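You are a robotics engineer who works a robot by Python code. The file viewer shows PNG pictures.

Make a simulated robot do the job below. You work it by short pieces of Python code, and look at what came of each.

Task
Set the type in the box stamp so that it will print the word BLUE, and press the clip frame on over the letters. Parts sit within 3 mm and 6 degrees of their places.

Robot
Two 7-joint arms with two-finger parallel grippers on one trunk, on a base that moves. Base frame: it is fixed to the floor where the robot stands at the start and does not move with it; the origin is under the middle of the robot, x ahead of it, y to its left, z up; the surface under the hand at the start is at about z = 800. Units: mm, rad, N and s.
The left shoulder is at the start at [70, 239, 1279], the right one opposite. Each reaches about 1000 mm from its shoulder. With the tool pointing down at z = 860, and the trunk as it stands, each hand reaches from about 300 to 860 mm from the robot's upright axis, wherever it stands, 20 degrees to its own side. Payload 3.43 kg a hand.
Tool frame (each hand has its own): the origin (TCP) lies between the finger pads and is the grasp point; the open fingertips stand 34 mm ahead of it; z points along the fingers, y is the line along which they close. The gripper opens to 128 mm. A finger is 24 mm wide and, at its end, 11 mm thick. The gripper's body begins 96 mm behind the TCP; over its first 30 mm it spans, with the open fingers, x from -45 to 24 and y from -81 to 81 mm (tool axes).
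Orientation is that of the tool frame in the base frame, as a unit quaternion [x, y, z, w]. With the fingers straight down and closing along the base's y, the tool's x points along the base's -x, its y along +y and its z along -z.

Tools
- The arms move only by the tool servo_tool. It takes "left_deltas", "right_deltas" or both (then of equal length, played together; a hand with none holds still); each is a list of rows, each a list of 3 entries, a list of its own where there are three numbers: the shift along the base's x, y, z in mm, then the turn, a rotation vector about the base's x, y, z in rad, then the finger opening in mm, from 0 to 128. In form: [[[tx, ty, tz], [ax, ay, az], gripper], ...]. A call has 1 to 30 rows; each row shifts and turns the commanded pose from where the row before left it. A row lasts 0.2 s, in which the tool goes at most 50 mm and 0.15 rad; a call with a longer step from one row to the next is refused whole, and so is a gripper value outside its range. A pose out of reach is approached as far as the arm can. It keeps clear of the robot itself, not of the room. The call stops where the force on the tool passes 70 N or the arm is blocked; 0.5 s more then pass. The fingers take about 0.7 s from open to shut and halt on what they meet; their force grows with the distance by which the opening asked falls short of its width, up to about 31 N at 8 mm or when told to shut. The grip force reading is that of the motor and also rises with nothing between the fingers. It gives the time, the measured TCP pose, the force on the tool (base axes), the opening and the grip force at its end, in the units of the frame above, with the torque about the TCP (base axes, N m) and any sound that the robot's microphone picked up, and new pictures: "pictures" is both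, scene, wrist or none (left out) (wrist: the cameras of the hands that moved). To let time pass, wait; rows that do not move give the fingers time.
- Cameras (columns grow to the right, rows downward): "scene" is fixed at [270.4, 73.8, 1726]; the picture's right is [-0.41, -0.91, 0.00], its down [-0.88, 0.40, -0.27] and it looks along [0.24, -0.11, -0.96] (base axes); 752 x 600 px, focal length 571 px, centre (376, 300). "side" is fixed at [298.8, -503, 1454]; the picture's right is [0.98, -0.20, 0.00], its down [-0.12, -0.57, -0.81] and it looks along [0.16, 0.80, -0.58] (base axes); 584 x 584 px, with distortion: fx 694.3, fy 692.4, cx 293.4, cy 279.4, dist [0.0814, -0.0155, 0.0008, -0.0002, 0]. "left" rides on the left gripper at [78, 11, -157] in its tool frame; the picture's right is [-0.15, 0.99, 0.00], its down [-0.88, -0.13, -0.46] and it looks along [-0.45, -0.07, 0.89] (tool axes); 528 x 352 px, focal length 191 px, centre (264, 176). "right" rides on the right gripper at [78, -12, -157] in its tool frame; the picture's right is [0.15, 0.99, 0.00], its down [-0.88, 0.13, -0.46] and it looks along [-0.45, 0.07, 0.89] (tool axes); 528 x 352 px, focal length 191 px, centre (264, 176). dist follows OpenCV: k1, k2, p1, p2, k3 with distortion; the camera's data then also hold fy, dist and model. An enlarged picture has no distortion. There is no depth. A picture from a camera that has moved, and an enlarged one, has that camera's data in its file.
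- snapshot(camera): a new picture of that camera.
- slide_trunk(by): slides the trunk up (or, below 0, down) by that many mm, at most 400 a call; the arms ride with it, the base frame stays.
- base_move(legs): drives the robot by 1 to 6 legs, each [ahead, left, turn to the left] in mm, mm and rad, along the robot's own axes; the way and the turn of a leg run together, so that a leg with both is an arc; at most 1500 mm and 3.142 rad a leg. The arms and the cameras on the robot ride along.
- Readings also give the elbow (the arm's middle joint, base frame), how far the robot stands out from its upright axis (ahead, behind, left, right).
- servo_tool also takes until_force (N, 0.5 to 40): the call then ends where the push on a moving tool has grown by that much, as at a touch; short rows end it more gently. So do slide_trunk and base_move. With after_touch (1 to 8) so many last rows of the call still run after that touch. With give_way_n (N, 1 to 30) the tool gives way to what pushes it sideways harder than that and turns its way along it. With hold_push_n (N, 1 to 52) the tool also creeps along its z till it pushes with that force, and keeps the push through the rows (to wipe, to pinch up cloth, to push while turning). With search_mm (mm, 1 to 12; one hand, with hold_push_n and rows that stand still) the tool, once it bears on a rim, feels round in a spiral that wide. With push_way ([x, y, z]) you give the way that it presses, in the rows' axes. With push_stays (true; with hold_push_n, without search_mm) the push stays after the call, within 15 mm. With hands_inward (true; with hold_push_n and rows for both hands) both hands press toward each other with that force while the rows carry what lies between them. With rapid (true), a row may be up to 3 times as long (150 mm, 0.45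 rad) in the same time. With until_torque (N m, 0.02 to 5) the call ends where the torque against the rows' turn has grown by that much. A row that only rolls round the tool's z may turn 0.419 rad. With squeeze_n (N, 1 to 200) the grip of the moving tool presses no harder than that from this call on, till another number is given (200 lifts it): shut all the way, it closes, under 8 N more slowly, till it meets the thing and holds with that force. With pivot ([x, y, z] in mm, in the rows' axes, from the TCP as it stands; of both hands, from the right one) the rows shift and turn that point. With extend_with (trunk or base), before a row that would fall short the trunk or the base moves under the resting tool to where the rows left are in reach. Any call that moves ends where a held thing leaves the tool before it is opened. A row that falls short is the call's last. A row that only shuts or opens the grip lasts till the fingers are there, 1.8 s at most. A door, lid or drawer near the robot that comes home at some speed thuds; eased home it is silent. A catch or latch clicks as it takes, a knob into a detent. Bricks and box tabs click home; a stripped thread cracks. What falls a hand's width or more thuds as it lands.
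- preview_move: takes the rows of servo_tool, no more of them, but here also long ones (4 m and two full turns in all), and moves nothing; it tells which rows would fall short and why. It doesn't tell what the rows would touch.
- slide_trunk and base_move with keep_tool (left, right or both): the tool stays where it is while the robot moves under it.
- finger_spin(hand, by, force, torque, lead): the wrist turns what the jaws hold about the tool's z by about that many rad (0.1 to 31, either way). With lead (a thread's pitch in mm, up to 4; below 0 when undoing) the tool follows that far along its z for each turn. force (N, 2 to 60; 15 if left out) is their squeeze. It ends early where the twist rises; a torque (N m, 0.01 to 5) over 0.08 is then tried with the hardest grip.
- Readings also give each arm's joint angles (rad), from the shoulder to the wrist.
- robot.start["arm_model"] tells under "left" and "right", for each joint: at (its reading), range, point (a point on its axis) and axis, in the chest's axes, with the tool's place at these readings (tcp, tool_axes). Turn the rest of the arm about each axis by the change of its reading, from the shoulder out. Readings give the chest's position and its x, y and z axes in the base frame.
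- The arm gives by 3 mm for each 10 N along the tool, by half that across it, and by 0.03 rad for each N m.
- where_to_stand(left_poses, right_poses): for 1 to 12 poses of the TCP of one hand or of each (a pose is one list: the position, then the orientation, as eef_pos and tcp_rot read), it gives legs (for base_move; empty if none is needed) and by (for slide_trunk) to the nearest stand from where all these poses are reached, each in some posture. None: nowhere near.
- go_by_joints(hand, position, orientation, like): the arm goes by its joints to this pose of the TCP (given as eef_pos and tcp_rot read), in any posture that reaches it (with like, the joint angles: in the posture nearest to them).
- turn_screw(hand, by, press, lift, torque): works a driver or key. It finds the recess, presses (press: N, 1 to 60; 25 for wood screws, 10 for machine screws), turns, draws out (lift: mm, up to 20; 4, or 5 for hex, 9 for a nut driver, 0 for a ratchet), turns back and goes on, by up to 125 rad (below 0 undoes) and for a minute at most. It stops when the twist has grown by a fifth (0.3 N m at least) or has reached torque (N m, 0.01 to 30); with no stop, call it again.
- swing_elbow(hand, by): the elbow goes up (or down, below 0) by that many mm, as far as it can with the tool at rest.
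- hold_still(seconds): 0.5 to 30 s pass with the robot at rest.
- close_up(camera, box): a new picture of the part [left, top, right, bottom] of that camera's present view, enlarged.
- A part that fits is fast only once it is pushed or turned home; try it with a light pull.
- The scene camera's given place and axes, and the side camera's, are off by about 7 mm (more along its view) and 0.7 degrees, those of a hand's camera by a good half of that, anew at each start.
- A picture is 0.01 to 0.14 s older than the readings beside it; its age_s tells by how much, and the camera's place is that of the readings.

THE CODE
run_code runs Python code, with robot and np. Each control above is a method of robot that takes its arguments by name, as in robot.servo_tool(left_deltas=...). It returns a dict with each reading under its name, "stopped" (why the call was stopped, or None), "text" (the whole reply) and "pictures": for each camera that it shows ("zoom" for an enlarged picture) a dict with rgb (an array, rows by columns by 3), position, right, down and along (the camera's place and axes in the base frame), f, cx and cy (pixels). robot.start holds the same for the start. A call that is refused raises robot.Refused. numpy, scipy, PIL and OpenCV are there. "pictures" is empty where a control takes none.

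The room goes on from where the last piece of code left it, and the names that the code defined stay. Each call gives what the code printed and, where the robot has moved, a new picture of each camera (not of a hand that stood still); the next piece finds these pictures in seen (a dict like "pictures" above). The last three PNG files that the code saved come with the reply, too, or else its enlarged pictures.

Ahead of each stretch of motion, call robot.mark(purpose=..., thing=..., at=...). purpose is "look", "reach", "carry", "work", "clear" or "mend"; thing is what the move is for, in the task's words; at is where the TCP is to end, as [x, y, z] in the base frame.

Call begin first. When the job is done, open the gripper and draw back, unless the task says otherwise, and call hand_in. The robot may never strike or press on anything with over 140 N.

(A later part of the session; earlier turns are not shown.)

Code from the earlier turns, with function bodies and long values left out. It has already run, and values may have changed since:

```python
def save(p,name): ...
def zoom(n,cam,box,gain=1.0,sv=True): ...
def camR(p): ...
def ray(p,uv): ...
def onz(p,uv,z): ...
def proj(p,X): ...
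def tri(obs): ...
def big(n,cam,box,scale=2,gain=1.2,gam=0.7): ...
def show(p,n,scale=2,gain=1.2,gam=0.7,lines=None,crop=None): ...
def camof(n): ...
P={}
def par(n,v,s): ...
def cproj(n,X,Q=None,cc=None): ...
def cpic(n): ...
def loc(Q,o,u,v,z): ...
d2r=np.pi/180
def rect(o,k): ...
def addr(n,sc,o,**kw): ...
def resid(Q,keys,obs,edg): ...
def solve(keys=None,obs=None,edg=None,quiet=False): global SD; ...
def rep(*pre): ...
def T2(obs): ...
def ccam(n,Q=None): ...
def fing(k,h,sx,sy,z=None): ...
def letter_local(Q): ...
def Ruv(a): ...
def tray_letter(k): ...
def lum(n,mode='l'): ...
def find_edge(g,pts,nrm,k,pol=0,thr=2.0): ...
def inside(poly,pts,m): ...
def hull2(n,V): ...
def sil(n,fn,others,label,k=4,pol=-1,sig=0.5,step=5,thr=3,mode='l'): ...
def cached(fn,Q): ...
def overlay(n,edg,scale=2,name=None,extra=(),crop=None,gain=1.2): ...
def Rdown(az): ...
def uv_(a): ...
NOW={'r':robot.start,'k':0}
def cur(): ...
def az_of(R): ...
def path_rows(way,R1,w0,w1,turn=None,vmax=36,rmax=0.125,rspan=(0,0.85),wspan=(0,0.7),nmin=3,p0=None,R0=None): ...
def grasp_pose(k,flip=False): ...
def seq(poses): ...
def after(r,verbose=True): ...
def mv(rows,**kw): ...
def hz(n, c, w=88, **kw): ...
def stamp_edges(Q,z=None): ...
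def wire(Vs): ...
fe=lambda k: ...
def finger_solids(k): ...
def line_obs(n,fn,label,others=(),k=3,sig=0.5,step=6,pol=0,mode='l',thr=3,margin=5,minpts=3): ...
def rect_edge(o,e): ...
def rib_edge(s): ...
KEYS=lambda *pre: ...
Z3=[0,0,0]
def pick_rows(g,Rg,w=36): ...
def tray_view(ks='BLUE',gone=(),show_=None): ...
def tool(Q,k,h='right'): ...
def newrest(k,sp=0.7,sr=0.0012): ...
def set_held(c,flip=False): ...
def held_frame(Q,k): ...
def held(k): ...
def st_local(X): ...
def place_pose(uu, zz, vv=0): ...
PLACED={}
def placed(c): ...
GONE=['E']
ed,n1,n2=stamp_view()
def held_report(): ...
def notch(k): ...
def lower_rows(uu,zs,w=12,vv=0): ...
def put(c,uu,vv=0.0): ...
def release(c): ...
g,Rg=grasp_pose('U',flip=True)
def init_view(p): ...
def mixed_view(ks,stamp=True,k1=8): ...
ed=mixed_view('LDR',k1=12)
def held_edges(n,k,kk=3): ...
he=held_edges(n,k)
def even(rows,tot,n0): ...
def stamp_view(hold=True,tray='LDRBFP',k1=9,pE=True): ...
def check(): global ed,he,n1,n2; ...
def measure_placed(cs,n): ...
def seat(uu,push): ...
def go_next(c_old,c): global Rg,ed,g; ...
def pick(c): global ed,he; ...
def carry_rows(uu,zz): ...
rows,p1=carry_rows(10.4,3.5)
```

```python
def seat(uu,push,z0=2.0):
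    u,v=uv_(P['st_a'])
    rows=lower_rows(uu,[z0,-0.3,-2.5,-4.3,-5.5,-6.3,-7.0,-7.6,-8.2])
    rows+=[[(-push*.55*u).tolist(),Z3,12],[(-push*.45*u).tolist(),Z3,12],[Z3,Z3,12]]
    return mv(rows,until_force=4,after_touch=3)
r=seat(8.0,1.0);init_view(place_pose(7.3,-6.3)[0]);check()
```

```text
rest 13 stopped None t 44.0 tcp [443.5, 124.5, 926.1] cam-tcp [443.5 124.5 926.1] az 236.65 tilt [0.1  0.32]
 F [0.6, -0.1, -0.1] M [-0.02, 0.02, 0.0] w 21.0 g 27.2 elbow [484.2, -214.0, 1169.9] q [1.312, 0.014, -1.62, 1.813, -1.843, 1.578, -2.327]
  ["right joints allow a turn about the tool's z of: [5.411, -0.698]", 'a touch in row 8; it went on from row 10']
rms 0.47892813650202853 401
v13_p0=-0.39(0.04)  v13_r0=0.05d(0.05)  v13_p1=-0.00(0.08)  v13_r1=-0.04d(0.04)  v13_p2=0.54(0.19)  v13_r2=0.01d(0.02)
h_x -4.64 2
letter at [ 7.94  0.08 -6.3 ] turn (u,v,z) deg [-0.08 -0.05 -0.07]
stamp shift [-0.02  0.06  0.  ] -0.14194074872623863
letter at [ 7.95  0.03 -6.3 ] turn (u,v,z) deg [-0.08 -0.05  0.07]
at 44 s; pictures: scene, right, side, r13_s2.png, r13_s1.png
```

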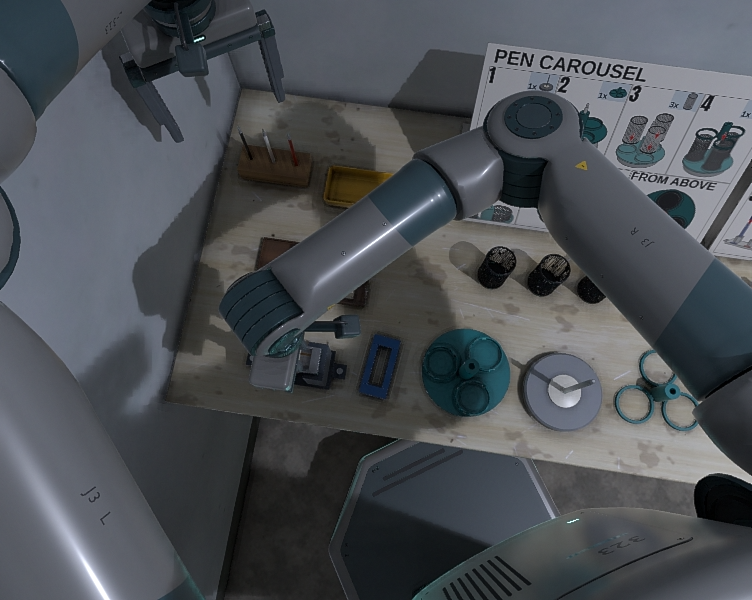

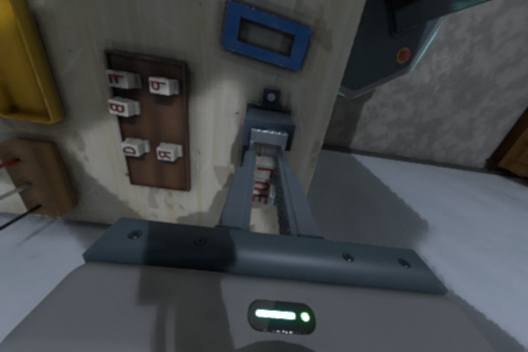

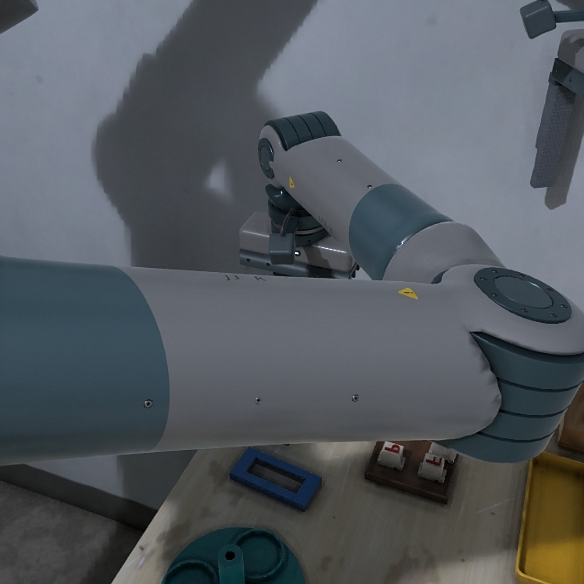

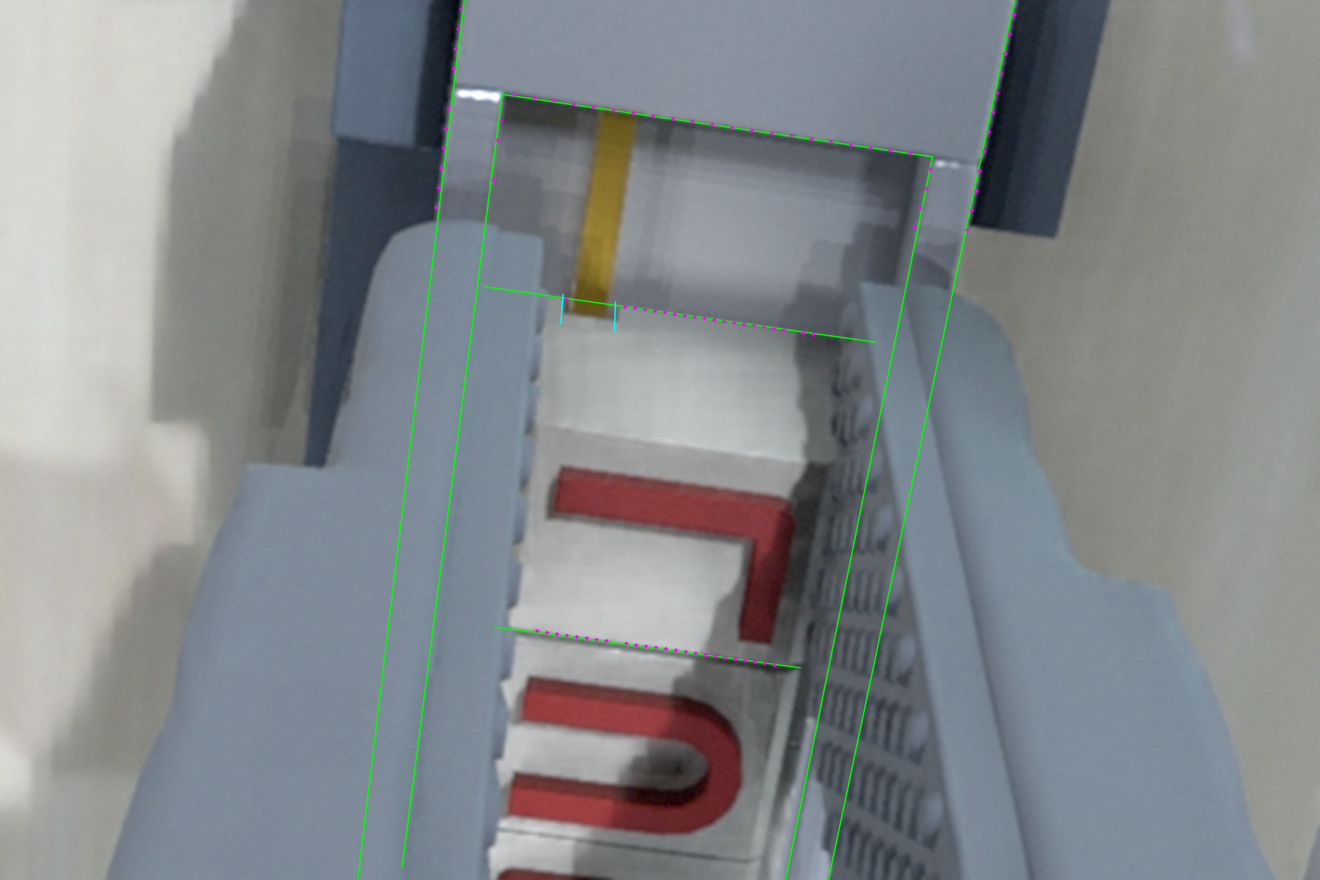

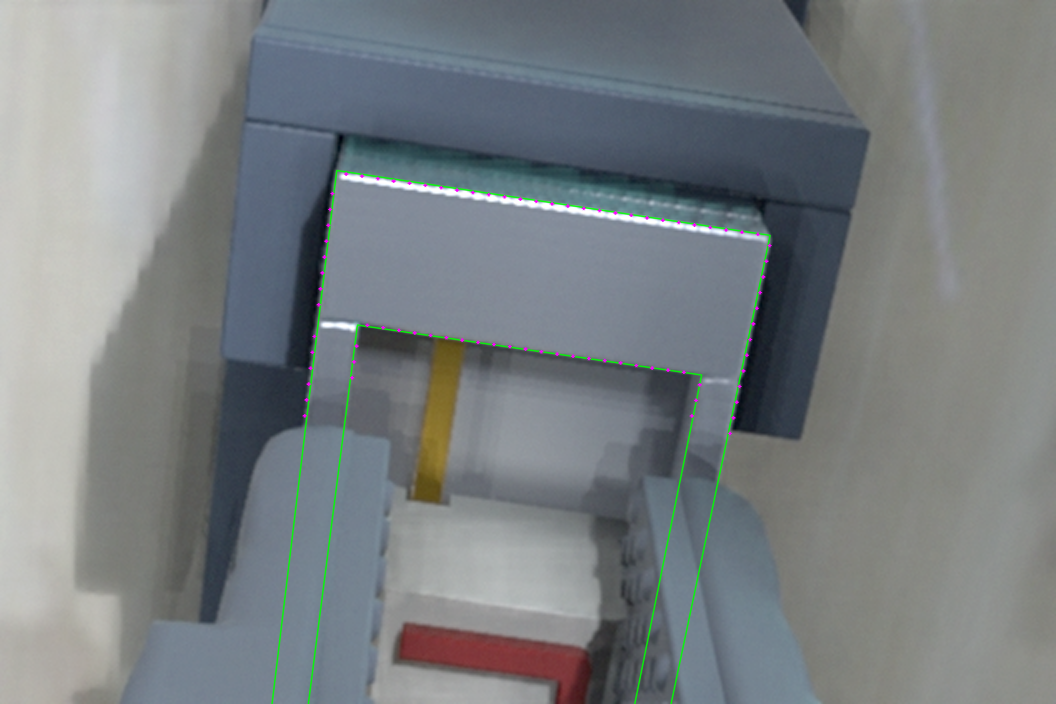

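```python
u,v=uv_(P['st_a'])
r=mv([[(-0.45*u).tolist(),Z3,12],[(-0.35*u).tolist(),Z3,12],[Z3,Z3,12]]);init_view(place_pose(7.3,-6.3)[0]);check()
```

```text
rest 14 stopped None t 44.7 tcp [443.1, 124.6, 925.9] cam-tcp [443.1 124.6 925.9] az 236.67 tilt [0.01 0.36]
 F [0.0, -1.1, 0.2] M [-0.01, -0.01, -0.04] w 21.0 g 27.3 elbow [484.6, -212.4, 1164.9] q [1.312, 0.012, -1.62, 1.812, -1.843, 1.578, -2.327]
  ["right joints allow a turn about the tool's z of: [5.411, -0.698]"]
rms 0.4986259976006037 395
v14_p0=0.09(0.04)  v14_r0=0.03d(0.04)  v14_p1=0.70(0.08)  v14_r1=-0.13d(0.04)  v14_p2=0.83(0.20)  v14_r2=0.01d(0.02)
h_x -4.55 2
letter at [ 7.31 -0.3  -6.21] turn (u,v,z) deg [-0.1  -0.04 -0.08]
stamp shift [-0.02  0.08  0.  ] -0.17819570877132038
letter at [ 7.32 -0.36 -6.21] turn (u,v,z) deg [-0.1  -0.04  0.1 ]
at 45 s; pictures: scene, side, r14_s2.png, r14_s1.png
```

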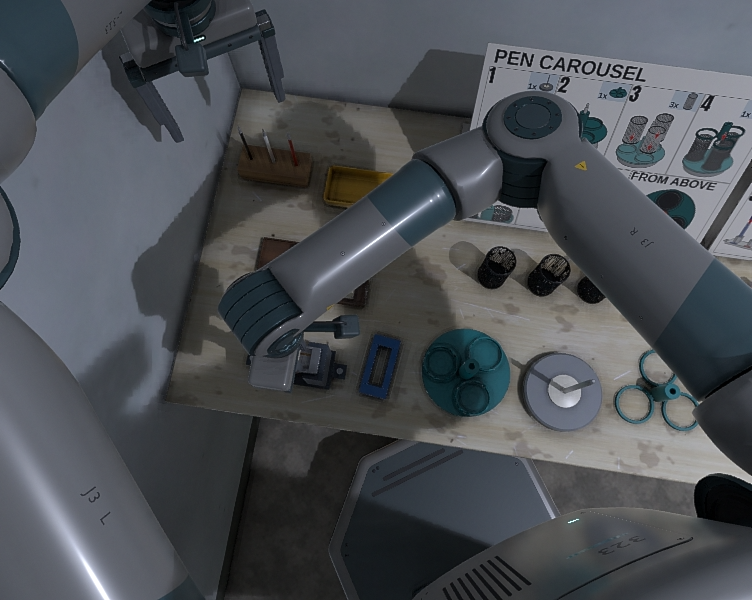

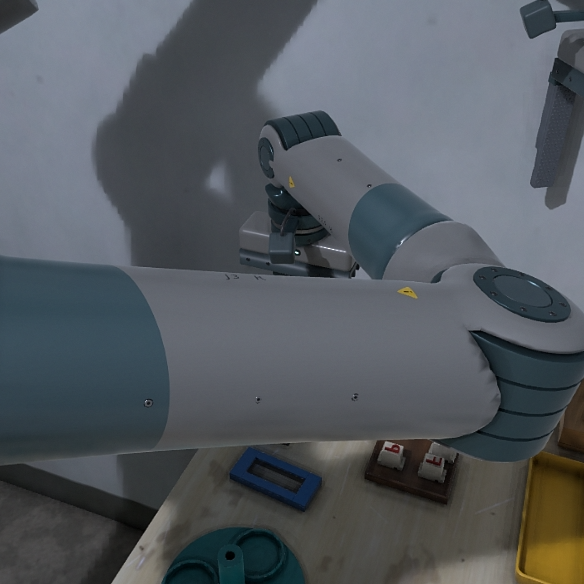

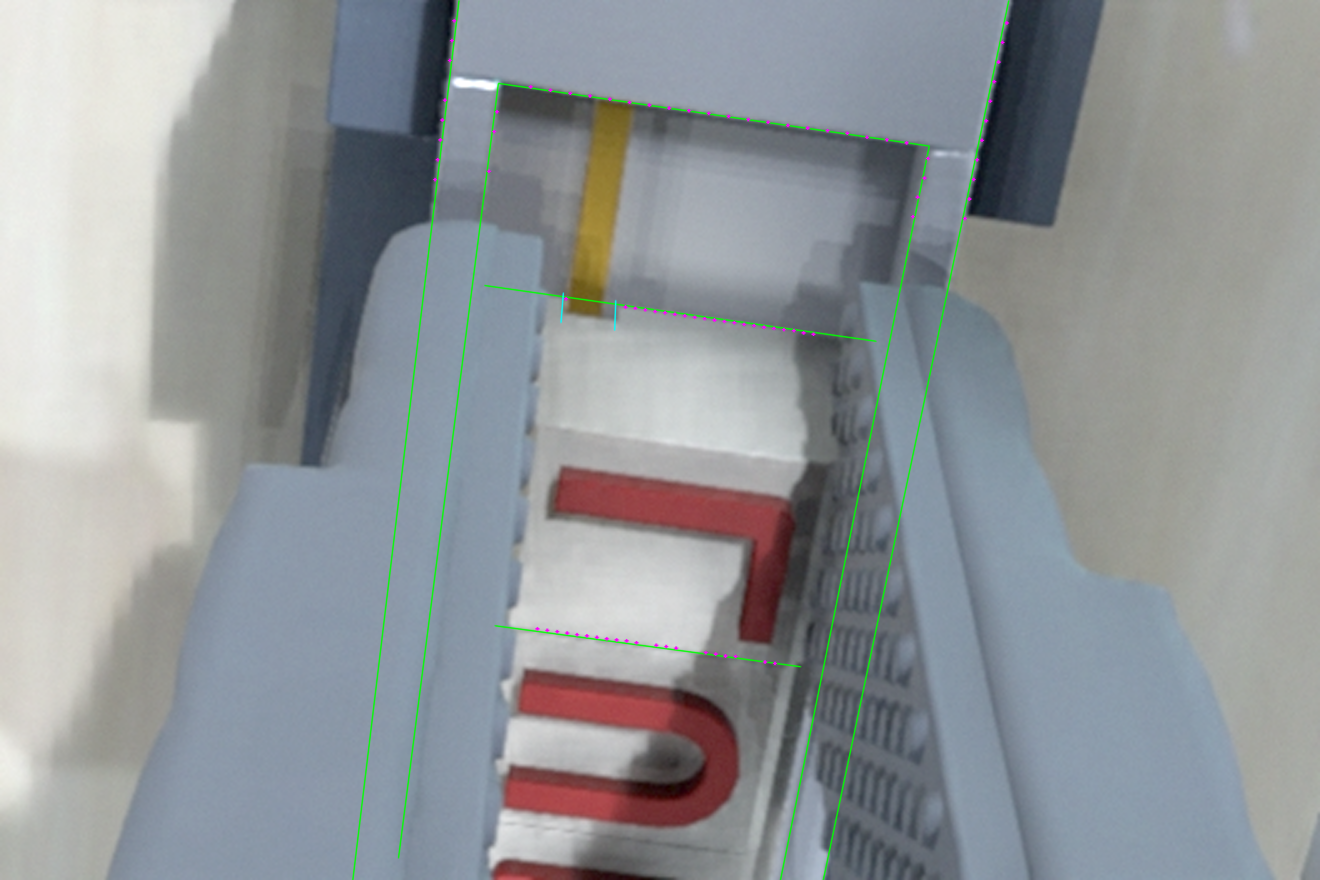

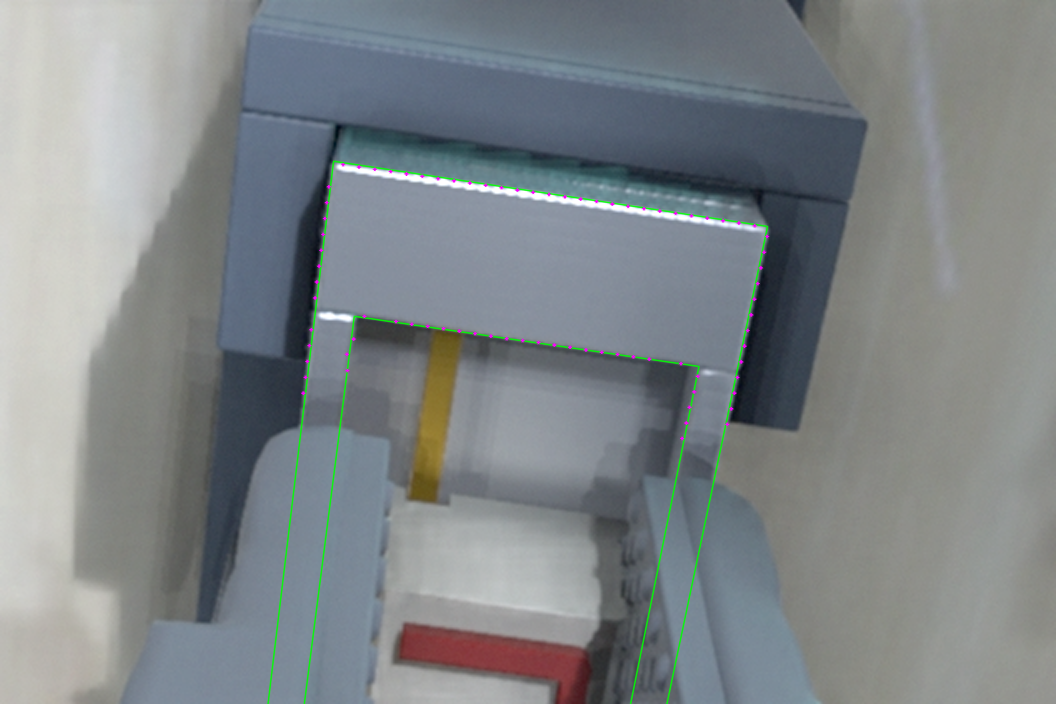

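```python
put('L',7.3,-0.3)
OFF=5.8
go_next('L','B')
```

```text
every row is in reach
None [-0.3, -0.7, -1.0] 35.9
rest 15 stopped None t 49.5 tcp [585.8, -0.7, 881.0] cam-tcp [585.8  -0.7 881. ] az 232.72 tilt [0.25 0.18]
 F [0.2, 0.0, 0.3] M [0.0, -0.01, 0.0] w 35.9 g 0.1 elbow [478.6, -319.4, 1167.4] q [1.304, 0.265, -1.627, 1.599, -1.845, 1.45, -2.707]
  ["right joints allow a turn about the tool's z of: [5.934, -0.175]"]
rms 0.5086058305284668 295
v15_p0=0.33(0.06)  v15_r0=0.02d(0.05)  v15_p1=0.44(0.06)  v15_r1=-0.09d(0.04)  v15_p2=-0.09(0.10)  v15_r2=0.03d(0.03)
[586.13  -0.26 880.91] 232.74975563170966 [0.35 0.2 ]
[586.88  -1.03 851.32]
at 49 s; pictures: scene, right, side, r15_B.png, s_chk.png
```

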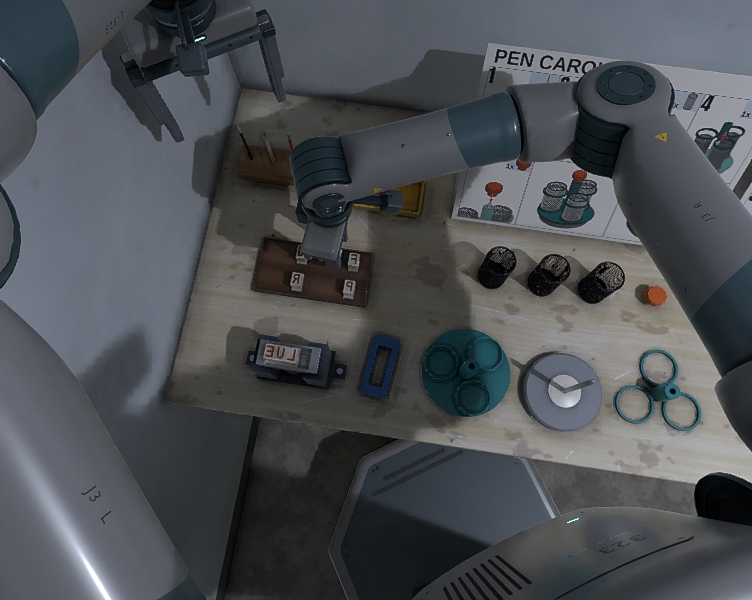

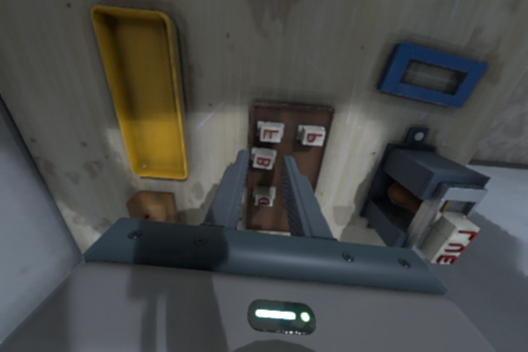

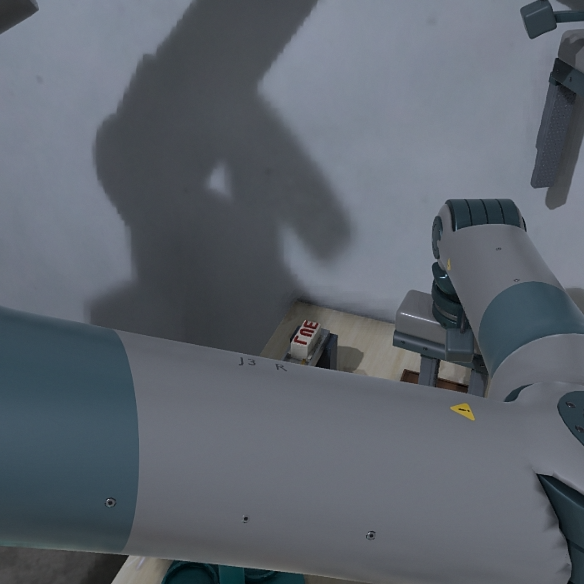

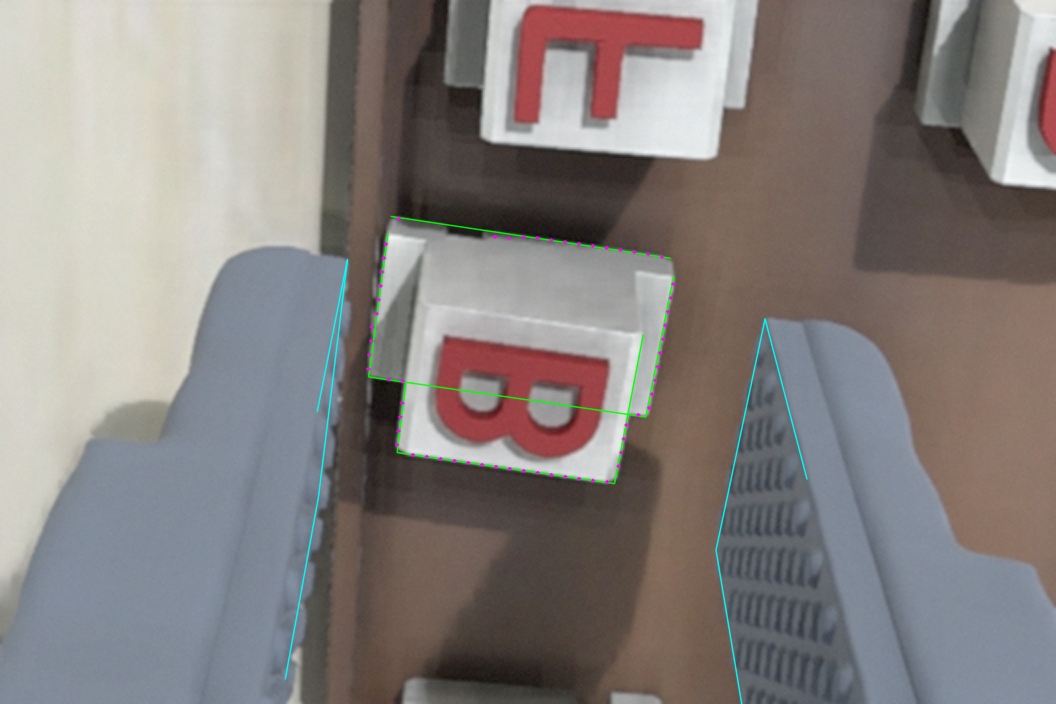

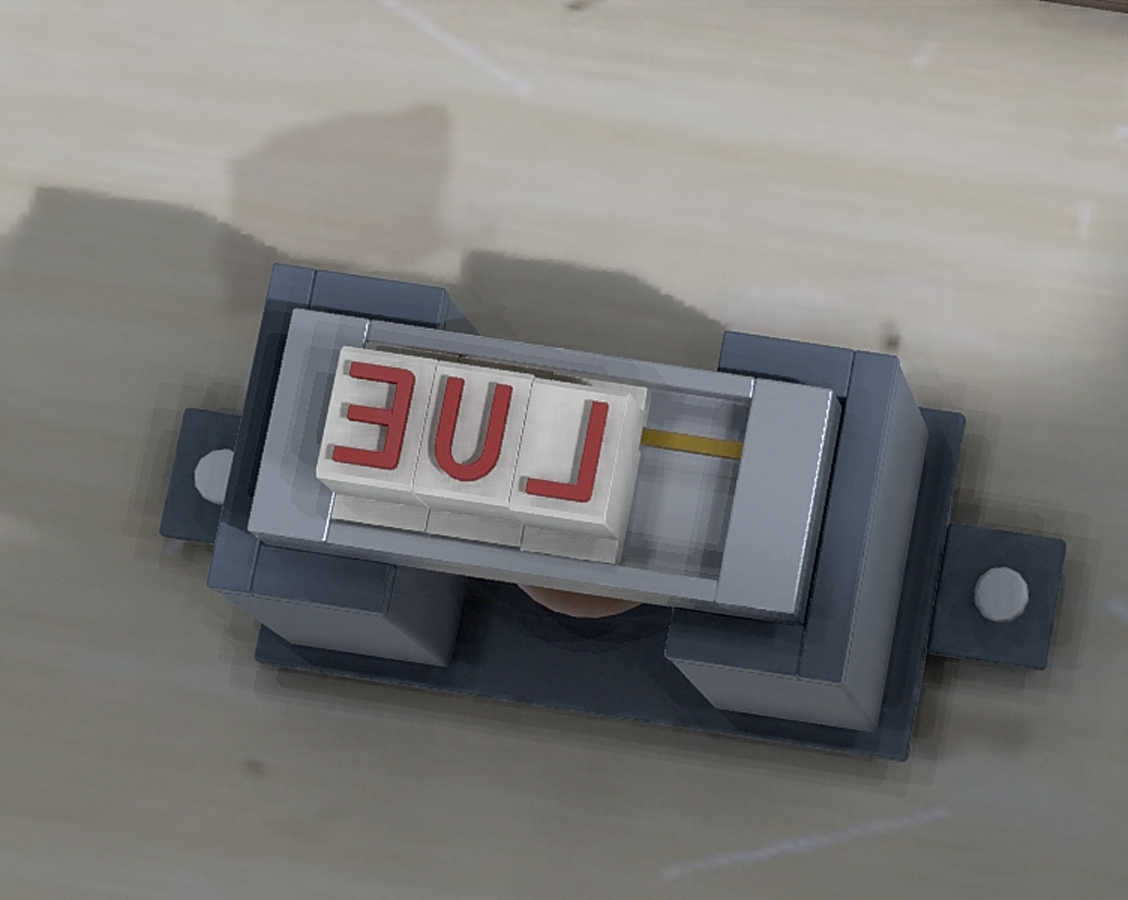

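```python
def refit_stamp(n='s_chk'):
    occ=[V for c in PLACED for V in placed(c)(P)];o0=np.array([P['st_x'],P['st_y'],0]);a0=P['st_a']
    for k_ in (4,2.5):
        e=[]
        for q in ['AB','BC','CD','DA','ab','bc','cd']: e+=line_obs(n,rect_edge('st',q),'st'+q,occ,k=k_,sig=0.7,step=8)
        solve(['st_x','st_y','st_a'],[],e,quiet=True)
    print('stamp shift',Ruv(a0).T@(np.array([P['st_x'],P['st_y'],0])-o0),(P['st_a']-a0)/d2r,P['st_a']/d2r)
    for k_ in (4,2.5):
        for c in PLACED:
            ee=sil(n,lambda Q,c=c:placed(c)(Q)[:1],[V for o in PLACED if o!=c for V in placed(o)(P)]+placed(c)(P)[1:],'p',k=k_,step=5)
            solve([f'p{c}_u',f'p{c}_v'],[],ee,quiet=True)
            if k_<3: e+=ee;print(c,len(ee),'%.2f %.2f'%(P[f'p{c}_u'],P[f'p{c}_v']))
    overlay(n,e,1.5)
refit_stamp()
pick('B')
```

```text
stamp shift [-0.49 -0.09  0.  ] -0.0972331301676613 -33.40541329907368
E 3 -24.69 0.16
U 0 -8.65 0.15
L 0 7.30 -0.30
rest 16 stopped None t 51.3 tcp [587.4, -1.6, 850.0] cam-tcp [587.4  -1.6 850. ] az 232.31 tilt [-0.49 -0.03]
 F [-2.8, 2.1, 0.2] M [0.01, 0.09, 0.01] w 20.9 g 28.2 elbow [471.7, -315.7, 1149.6] q [1.267, 0.255, -1.646, 1.545, -1.861, 1.417, -2.73]
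  ["right joints allow a turn about the tool's z of: [6.109, -0.175]"]
rms 0.4583692493124284 273
v16_p0=-0.06(0.03)  v16_r0=0.02d(0.05)  v16_p1=0.38(0.04)  v16_r1=-0.02d(0.04)  v16_p2=1.44(0.10)  v16_r2=-0.00d(0.02)
[587.34  -1.22 851.44] 232.30963607618423 [-0.47 -0.02]
held [-5.9   0.23 44.09] 0.2978793124039801
rms 0.6791587424572708 46
h_x=-6.01(0.05)  h_y=0.00(0.00)  h_z=44.09(0.00)  h_t=0.01(0.00)  h_s=-0.00(0.00)
at 51 s; pictures: scene, right, side, s_chk.png, r16_h.png
```

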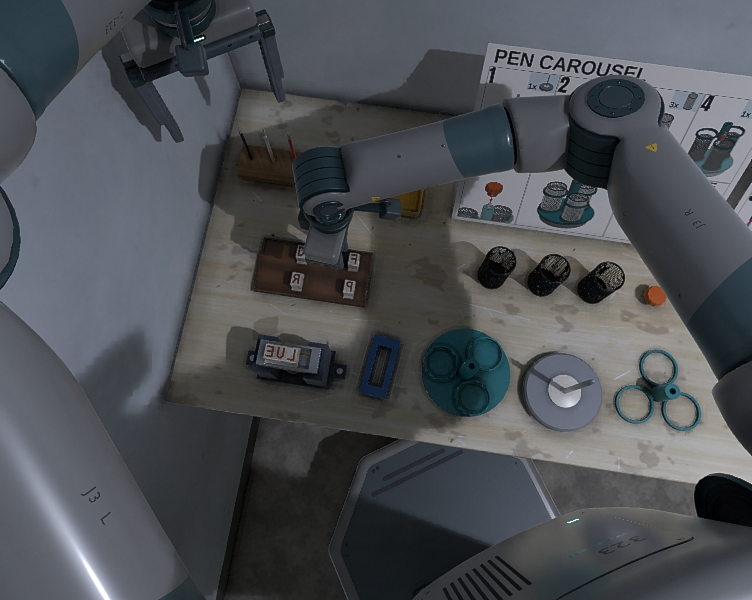

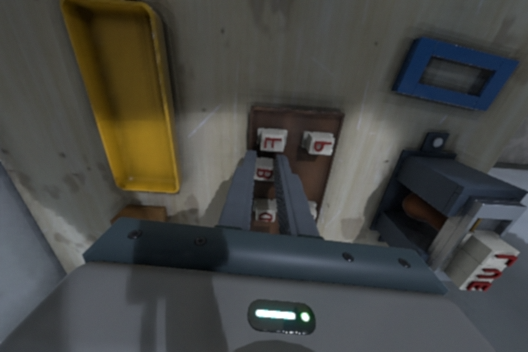

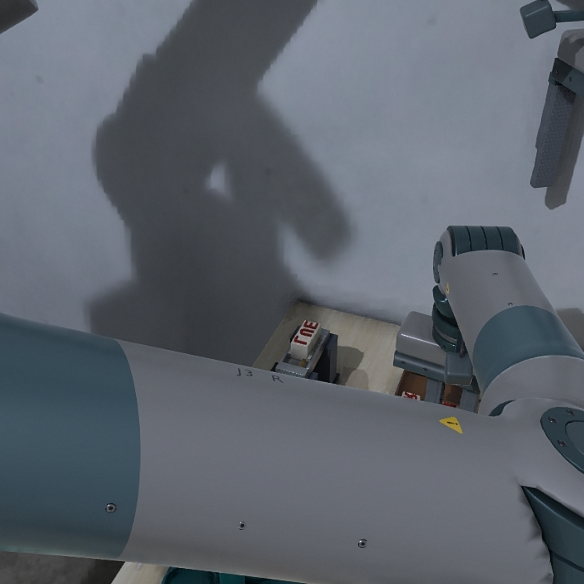

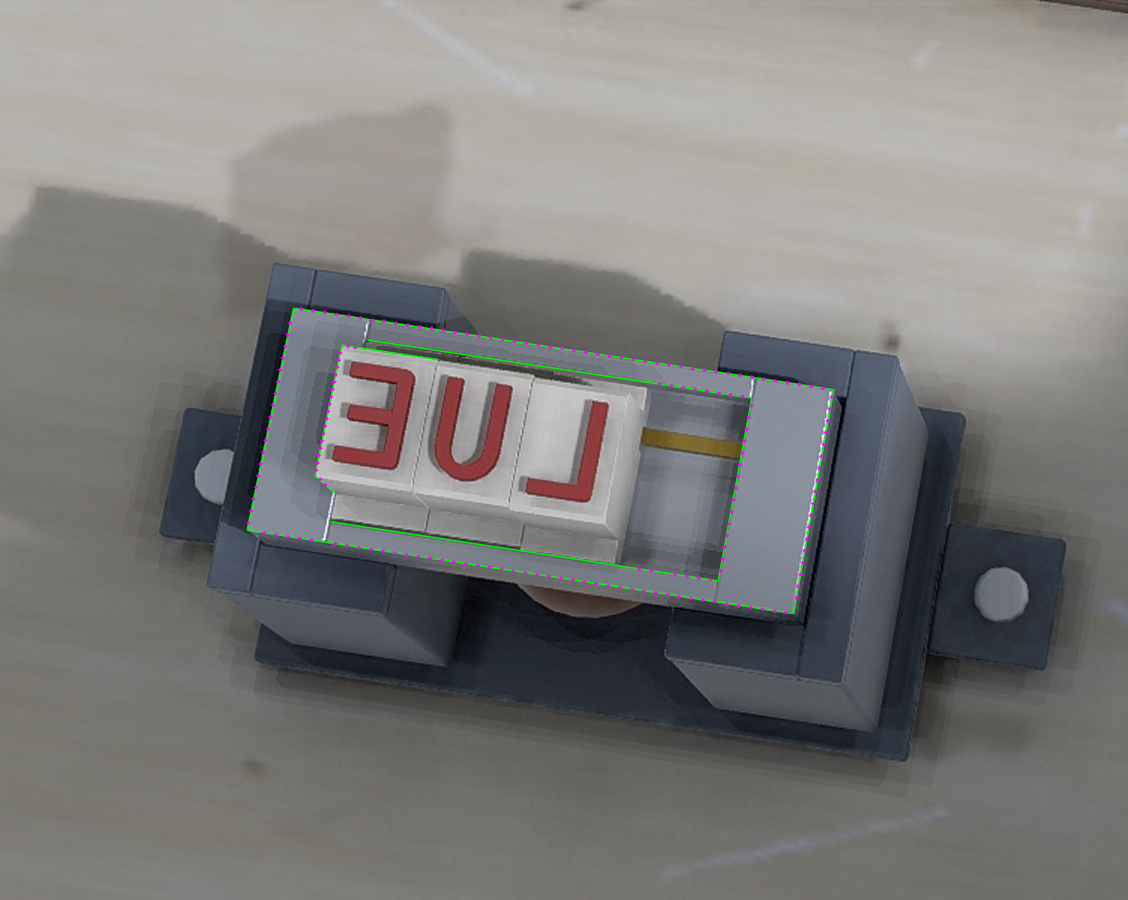

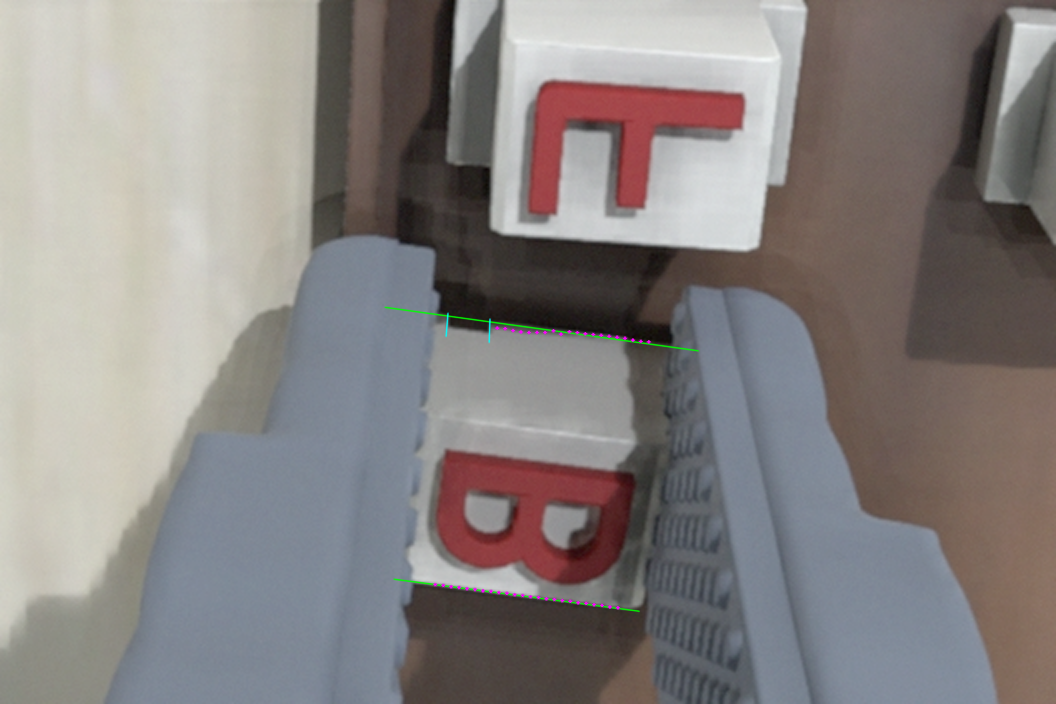

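```python
p0,R0=cur();p1,R1=place_pose(26.2,3.5);u,v=uv_(P['st_a']);d=(p1-p0)*[1,1,0];top=p1[2]-3.5+26
lv=lambda q,z:np.r_[q[:2],z]
rows=path_rows([p0+[0,0,8]-0.8*v,p0+[0,0,32]-2*v,lv(p0+d*.25,p0[2]+64),lv(p0+d*.6,top-5),lv(p1+14*v+3*u,top-3),p1+2*u+[0,0,11],p1],R1,12,12,vmax=27,rspan=(0.25,0.8))
X=p0.copy()
for m in rows: X=X+m[0];print(st_local(X-[0,0,P['h_z']]),end=' ')
robot.mark(purpose='carry',thing='letter B',at=place_pose(23.95,-6.2)[0].tolist())
r=mv(rows);init_view(p1);check()
```

```text
[ 38.91 189.13 -73.1 ] [ 38.91 188.53 -60.13] [ 38.89 187.15 -45.44] [ 38.42 174.33 -33.03] [ 37.52 151.43 -21.35] [ 36.69 130.34  -8.01] [ 35.78 109.23   7.39] [35.01 87.37 18.76] [34.72 64.8  21.66] [35.1  41.88 22.58] [35.2  21.91 22.99] [34.79  5.6  20.32] [33.26 -0.43 11.36] [31.98 -0.01  3.53] rest 17 stopped None t 54.7 tcp [435.1, 108.7, 934.8] cam-tcp [435.1 108.7 934.8] az 236.56 tilt [ 0.23 -0.14]
 F [-0.2, 0.1, -0.3] M [0.04, 0.0, 0.02] w 20.9 g 27.8 elbow [485.3, -223.0, 1175.5] q [1.328, 0.04, -1.62, 1.876, -1.827, 1.59, -2.29]
  ["right joints allow a turn about the tool's z of: [5.411, -0.698]"]
rms 0.4580869490465034 256
v17_p0=-1.23(0.06)  v17_r0=-0.03d(0.05)  v17_p1=0.73(0.11)  v17_r1=-0.05d(0.05)  v17_p2=1.13(0.22)  v17_r2=-0.06d(0.03)
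h_x -5.91 2
letter at [25.12  1.1   4.13] turn (u,v,z) deg [ 0.33  0.31 -0.05]
stamp shift [ 0.   -0.16  0.  ] 0.20538378235761814
letter at [25.12  1.18  4.13] turn (u,v,z) deg [ 0.33  0.31 -0.26]
at 55 s; pictures: scene, right, side, r17_s2.png, r17_s1.png
```

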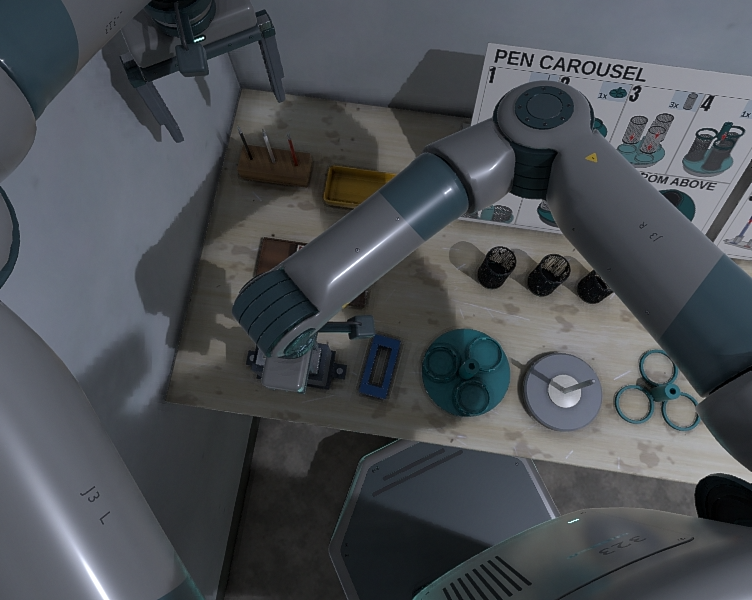

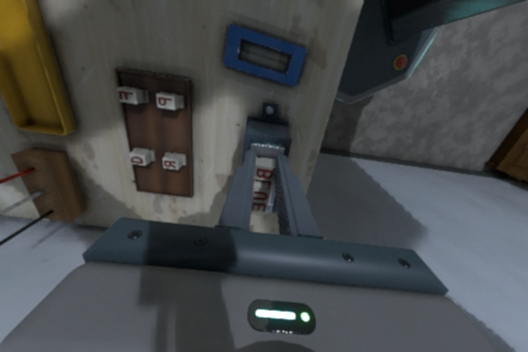

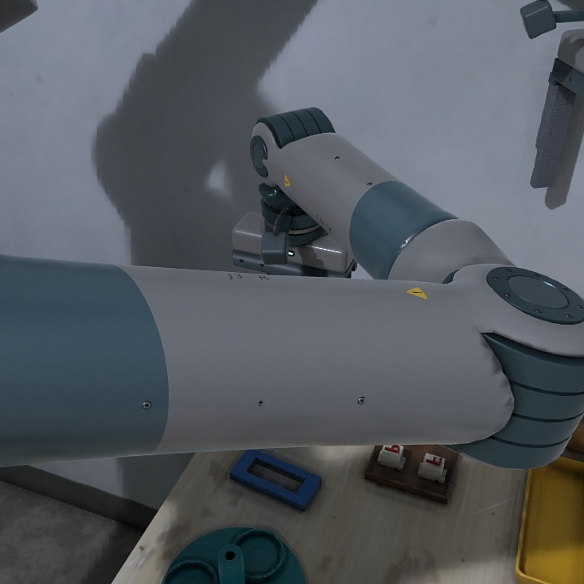

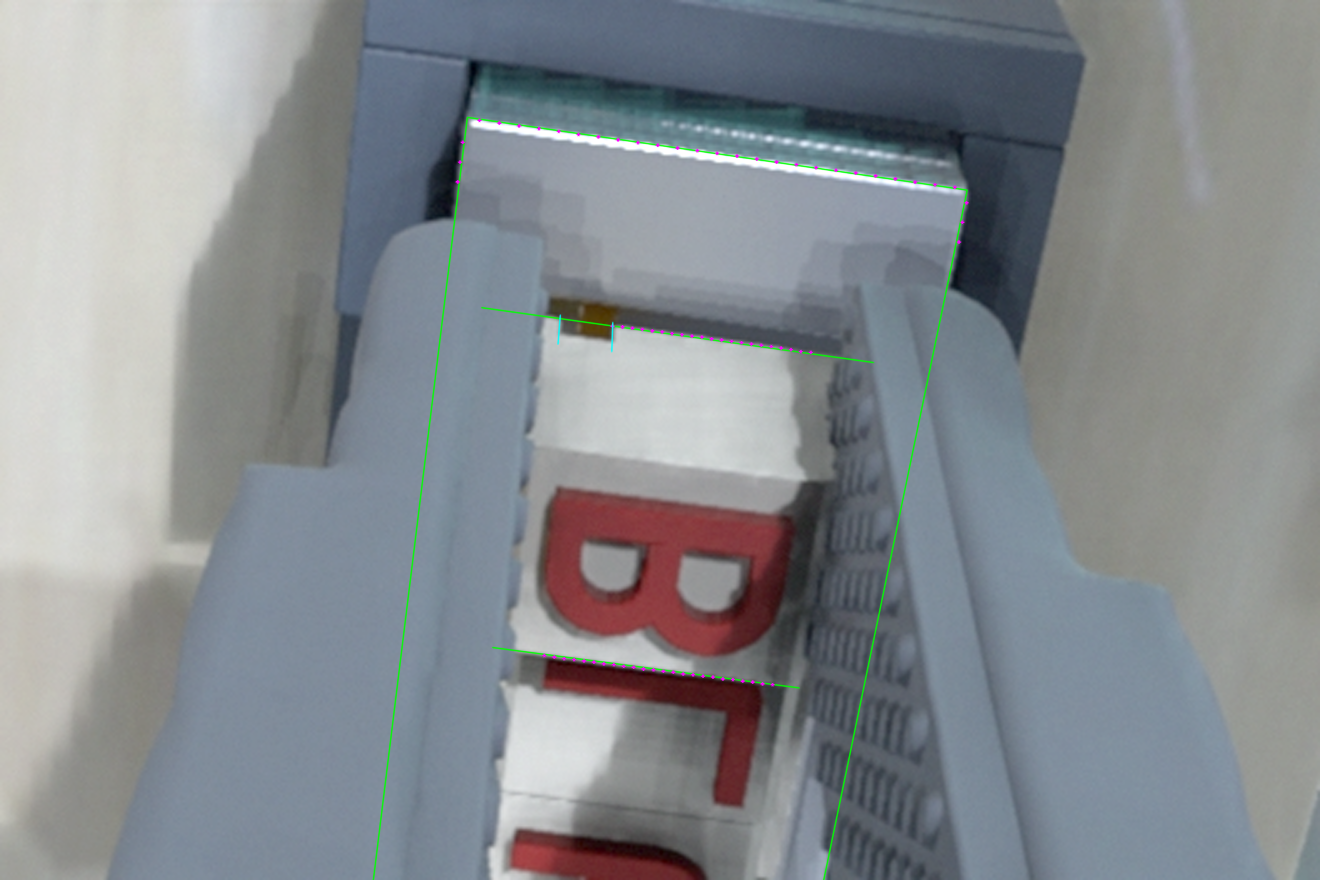

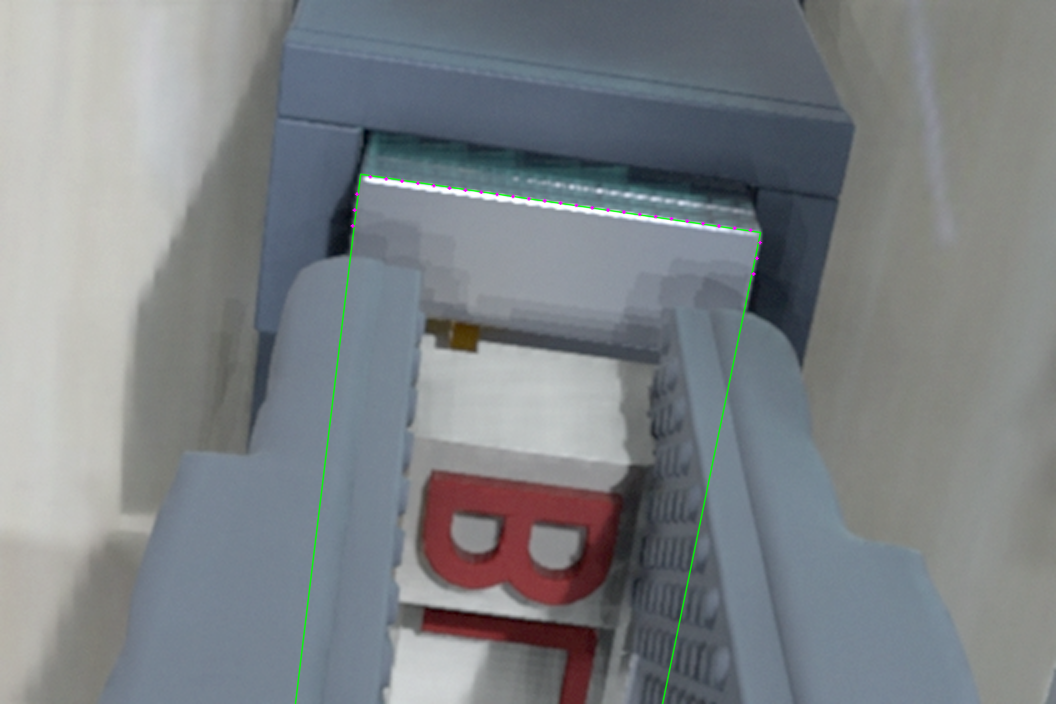

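```python
rows=lower_rows(23.85,[2.6,1.2,-0.5,-2.5,-4.3,-5.5,-6.3,-7.0,-7.6,-8.2],vv=-0.05);print(rows[0])
r=mv(rows,until_force=4);init_view(place_pose(23.9,-6.3)[0]);check()
```

```text
[[0.08444351444472886, 1.7516257542933857, -1.4965166508543462], [-0.0012830533518663624, 0.007750806156120098, 0.000892528407489695], 12]
rest 18 stopped stopped in row 9 (right hand): the force on the tool changed by as much as was asked; the commanded pose now lies on the row's line, as far along as the tool got t 56.9 tcp [433.4, 110.4, 926.2] cam-tcp [433.4 110.4 926.2] az 236.47 tilt [ 0.06 -0.67]
 F [0.8, 0.5, -0.1] M [0.0, -0.05, -0.03] w 20.9 g 28.0 elbow [485.6, -222.0, 1172.7] q [1.316, 0.033, -1.635, 1.861, -1.838, 1.585, -2.292]
  ["right joints allow a turn about the tool's z of: [5.411, -0.698]", "stopped in row 9 (right hand): the force on the tool changed by as much as was asked; the commanded pose now lies on the row's line, as far along as the tool got"]
rms 0.49138231013271383 251
v18_p0=-0.04(0.07)  v18_r0=0.04d(0.05)  v18_p1=0.21(0.13)  v18_r1=0.26d(0.06)  v18_p2=-0.28(0.27)  v18_r2=-0.05d(0.03)
h_x -5.83 2
letter at [24.99 -0.08 -5.94] turn (u,v,z) deg [ 0.18 -0.34 -0.23]
stamp shift [ 0.04 -0.32  0.  ] 0.30661354498883114
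letter at [24.96  0.11 -5.94] turn (u,v,z) deg [ 0.18 -0.34 -0.53]
at 57 s; pictures: scene, right, side, r18_s2.png, r18_s1.png
```

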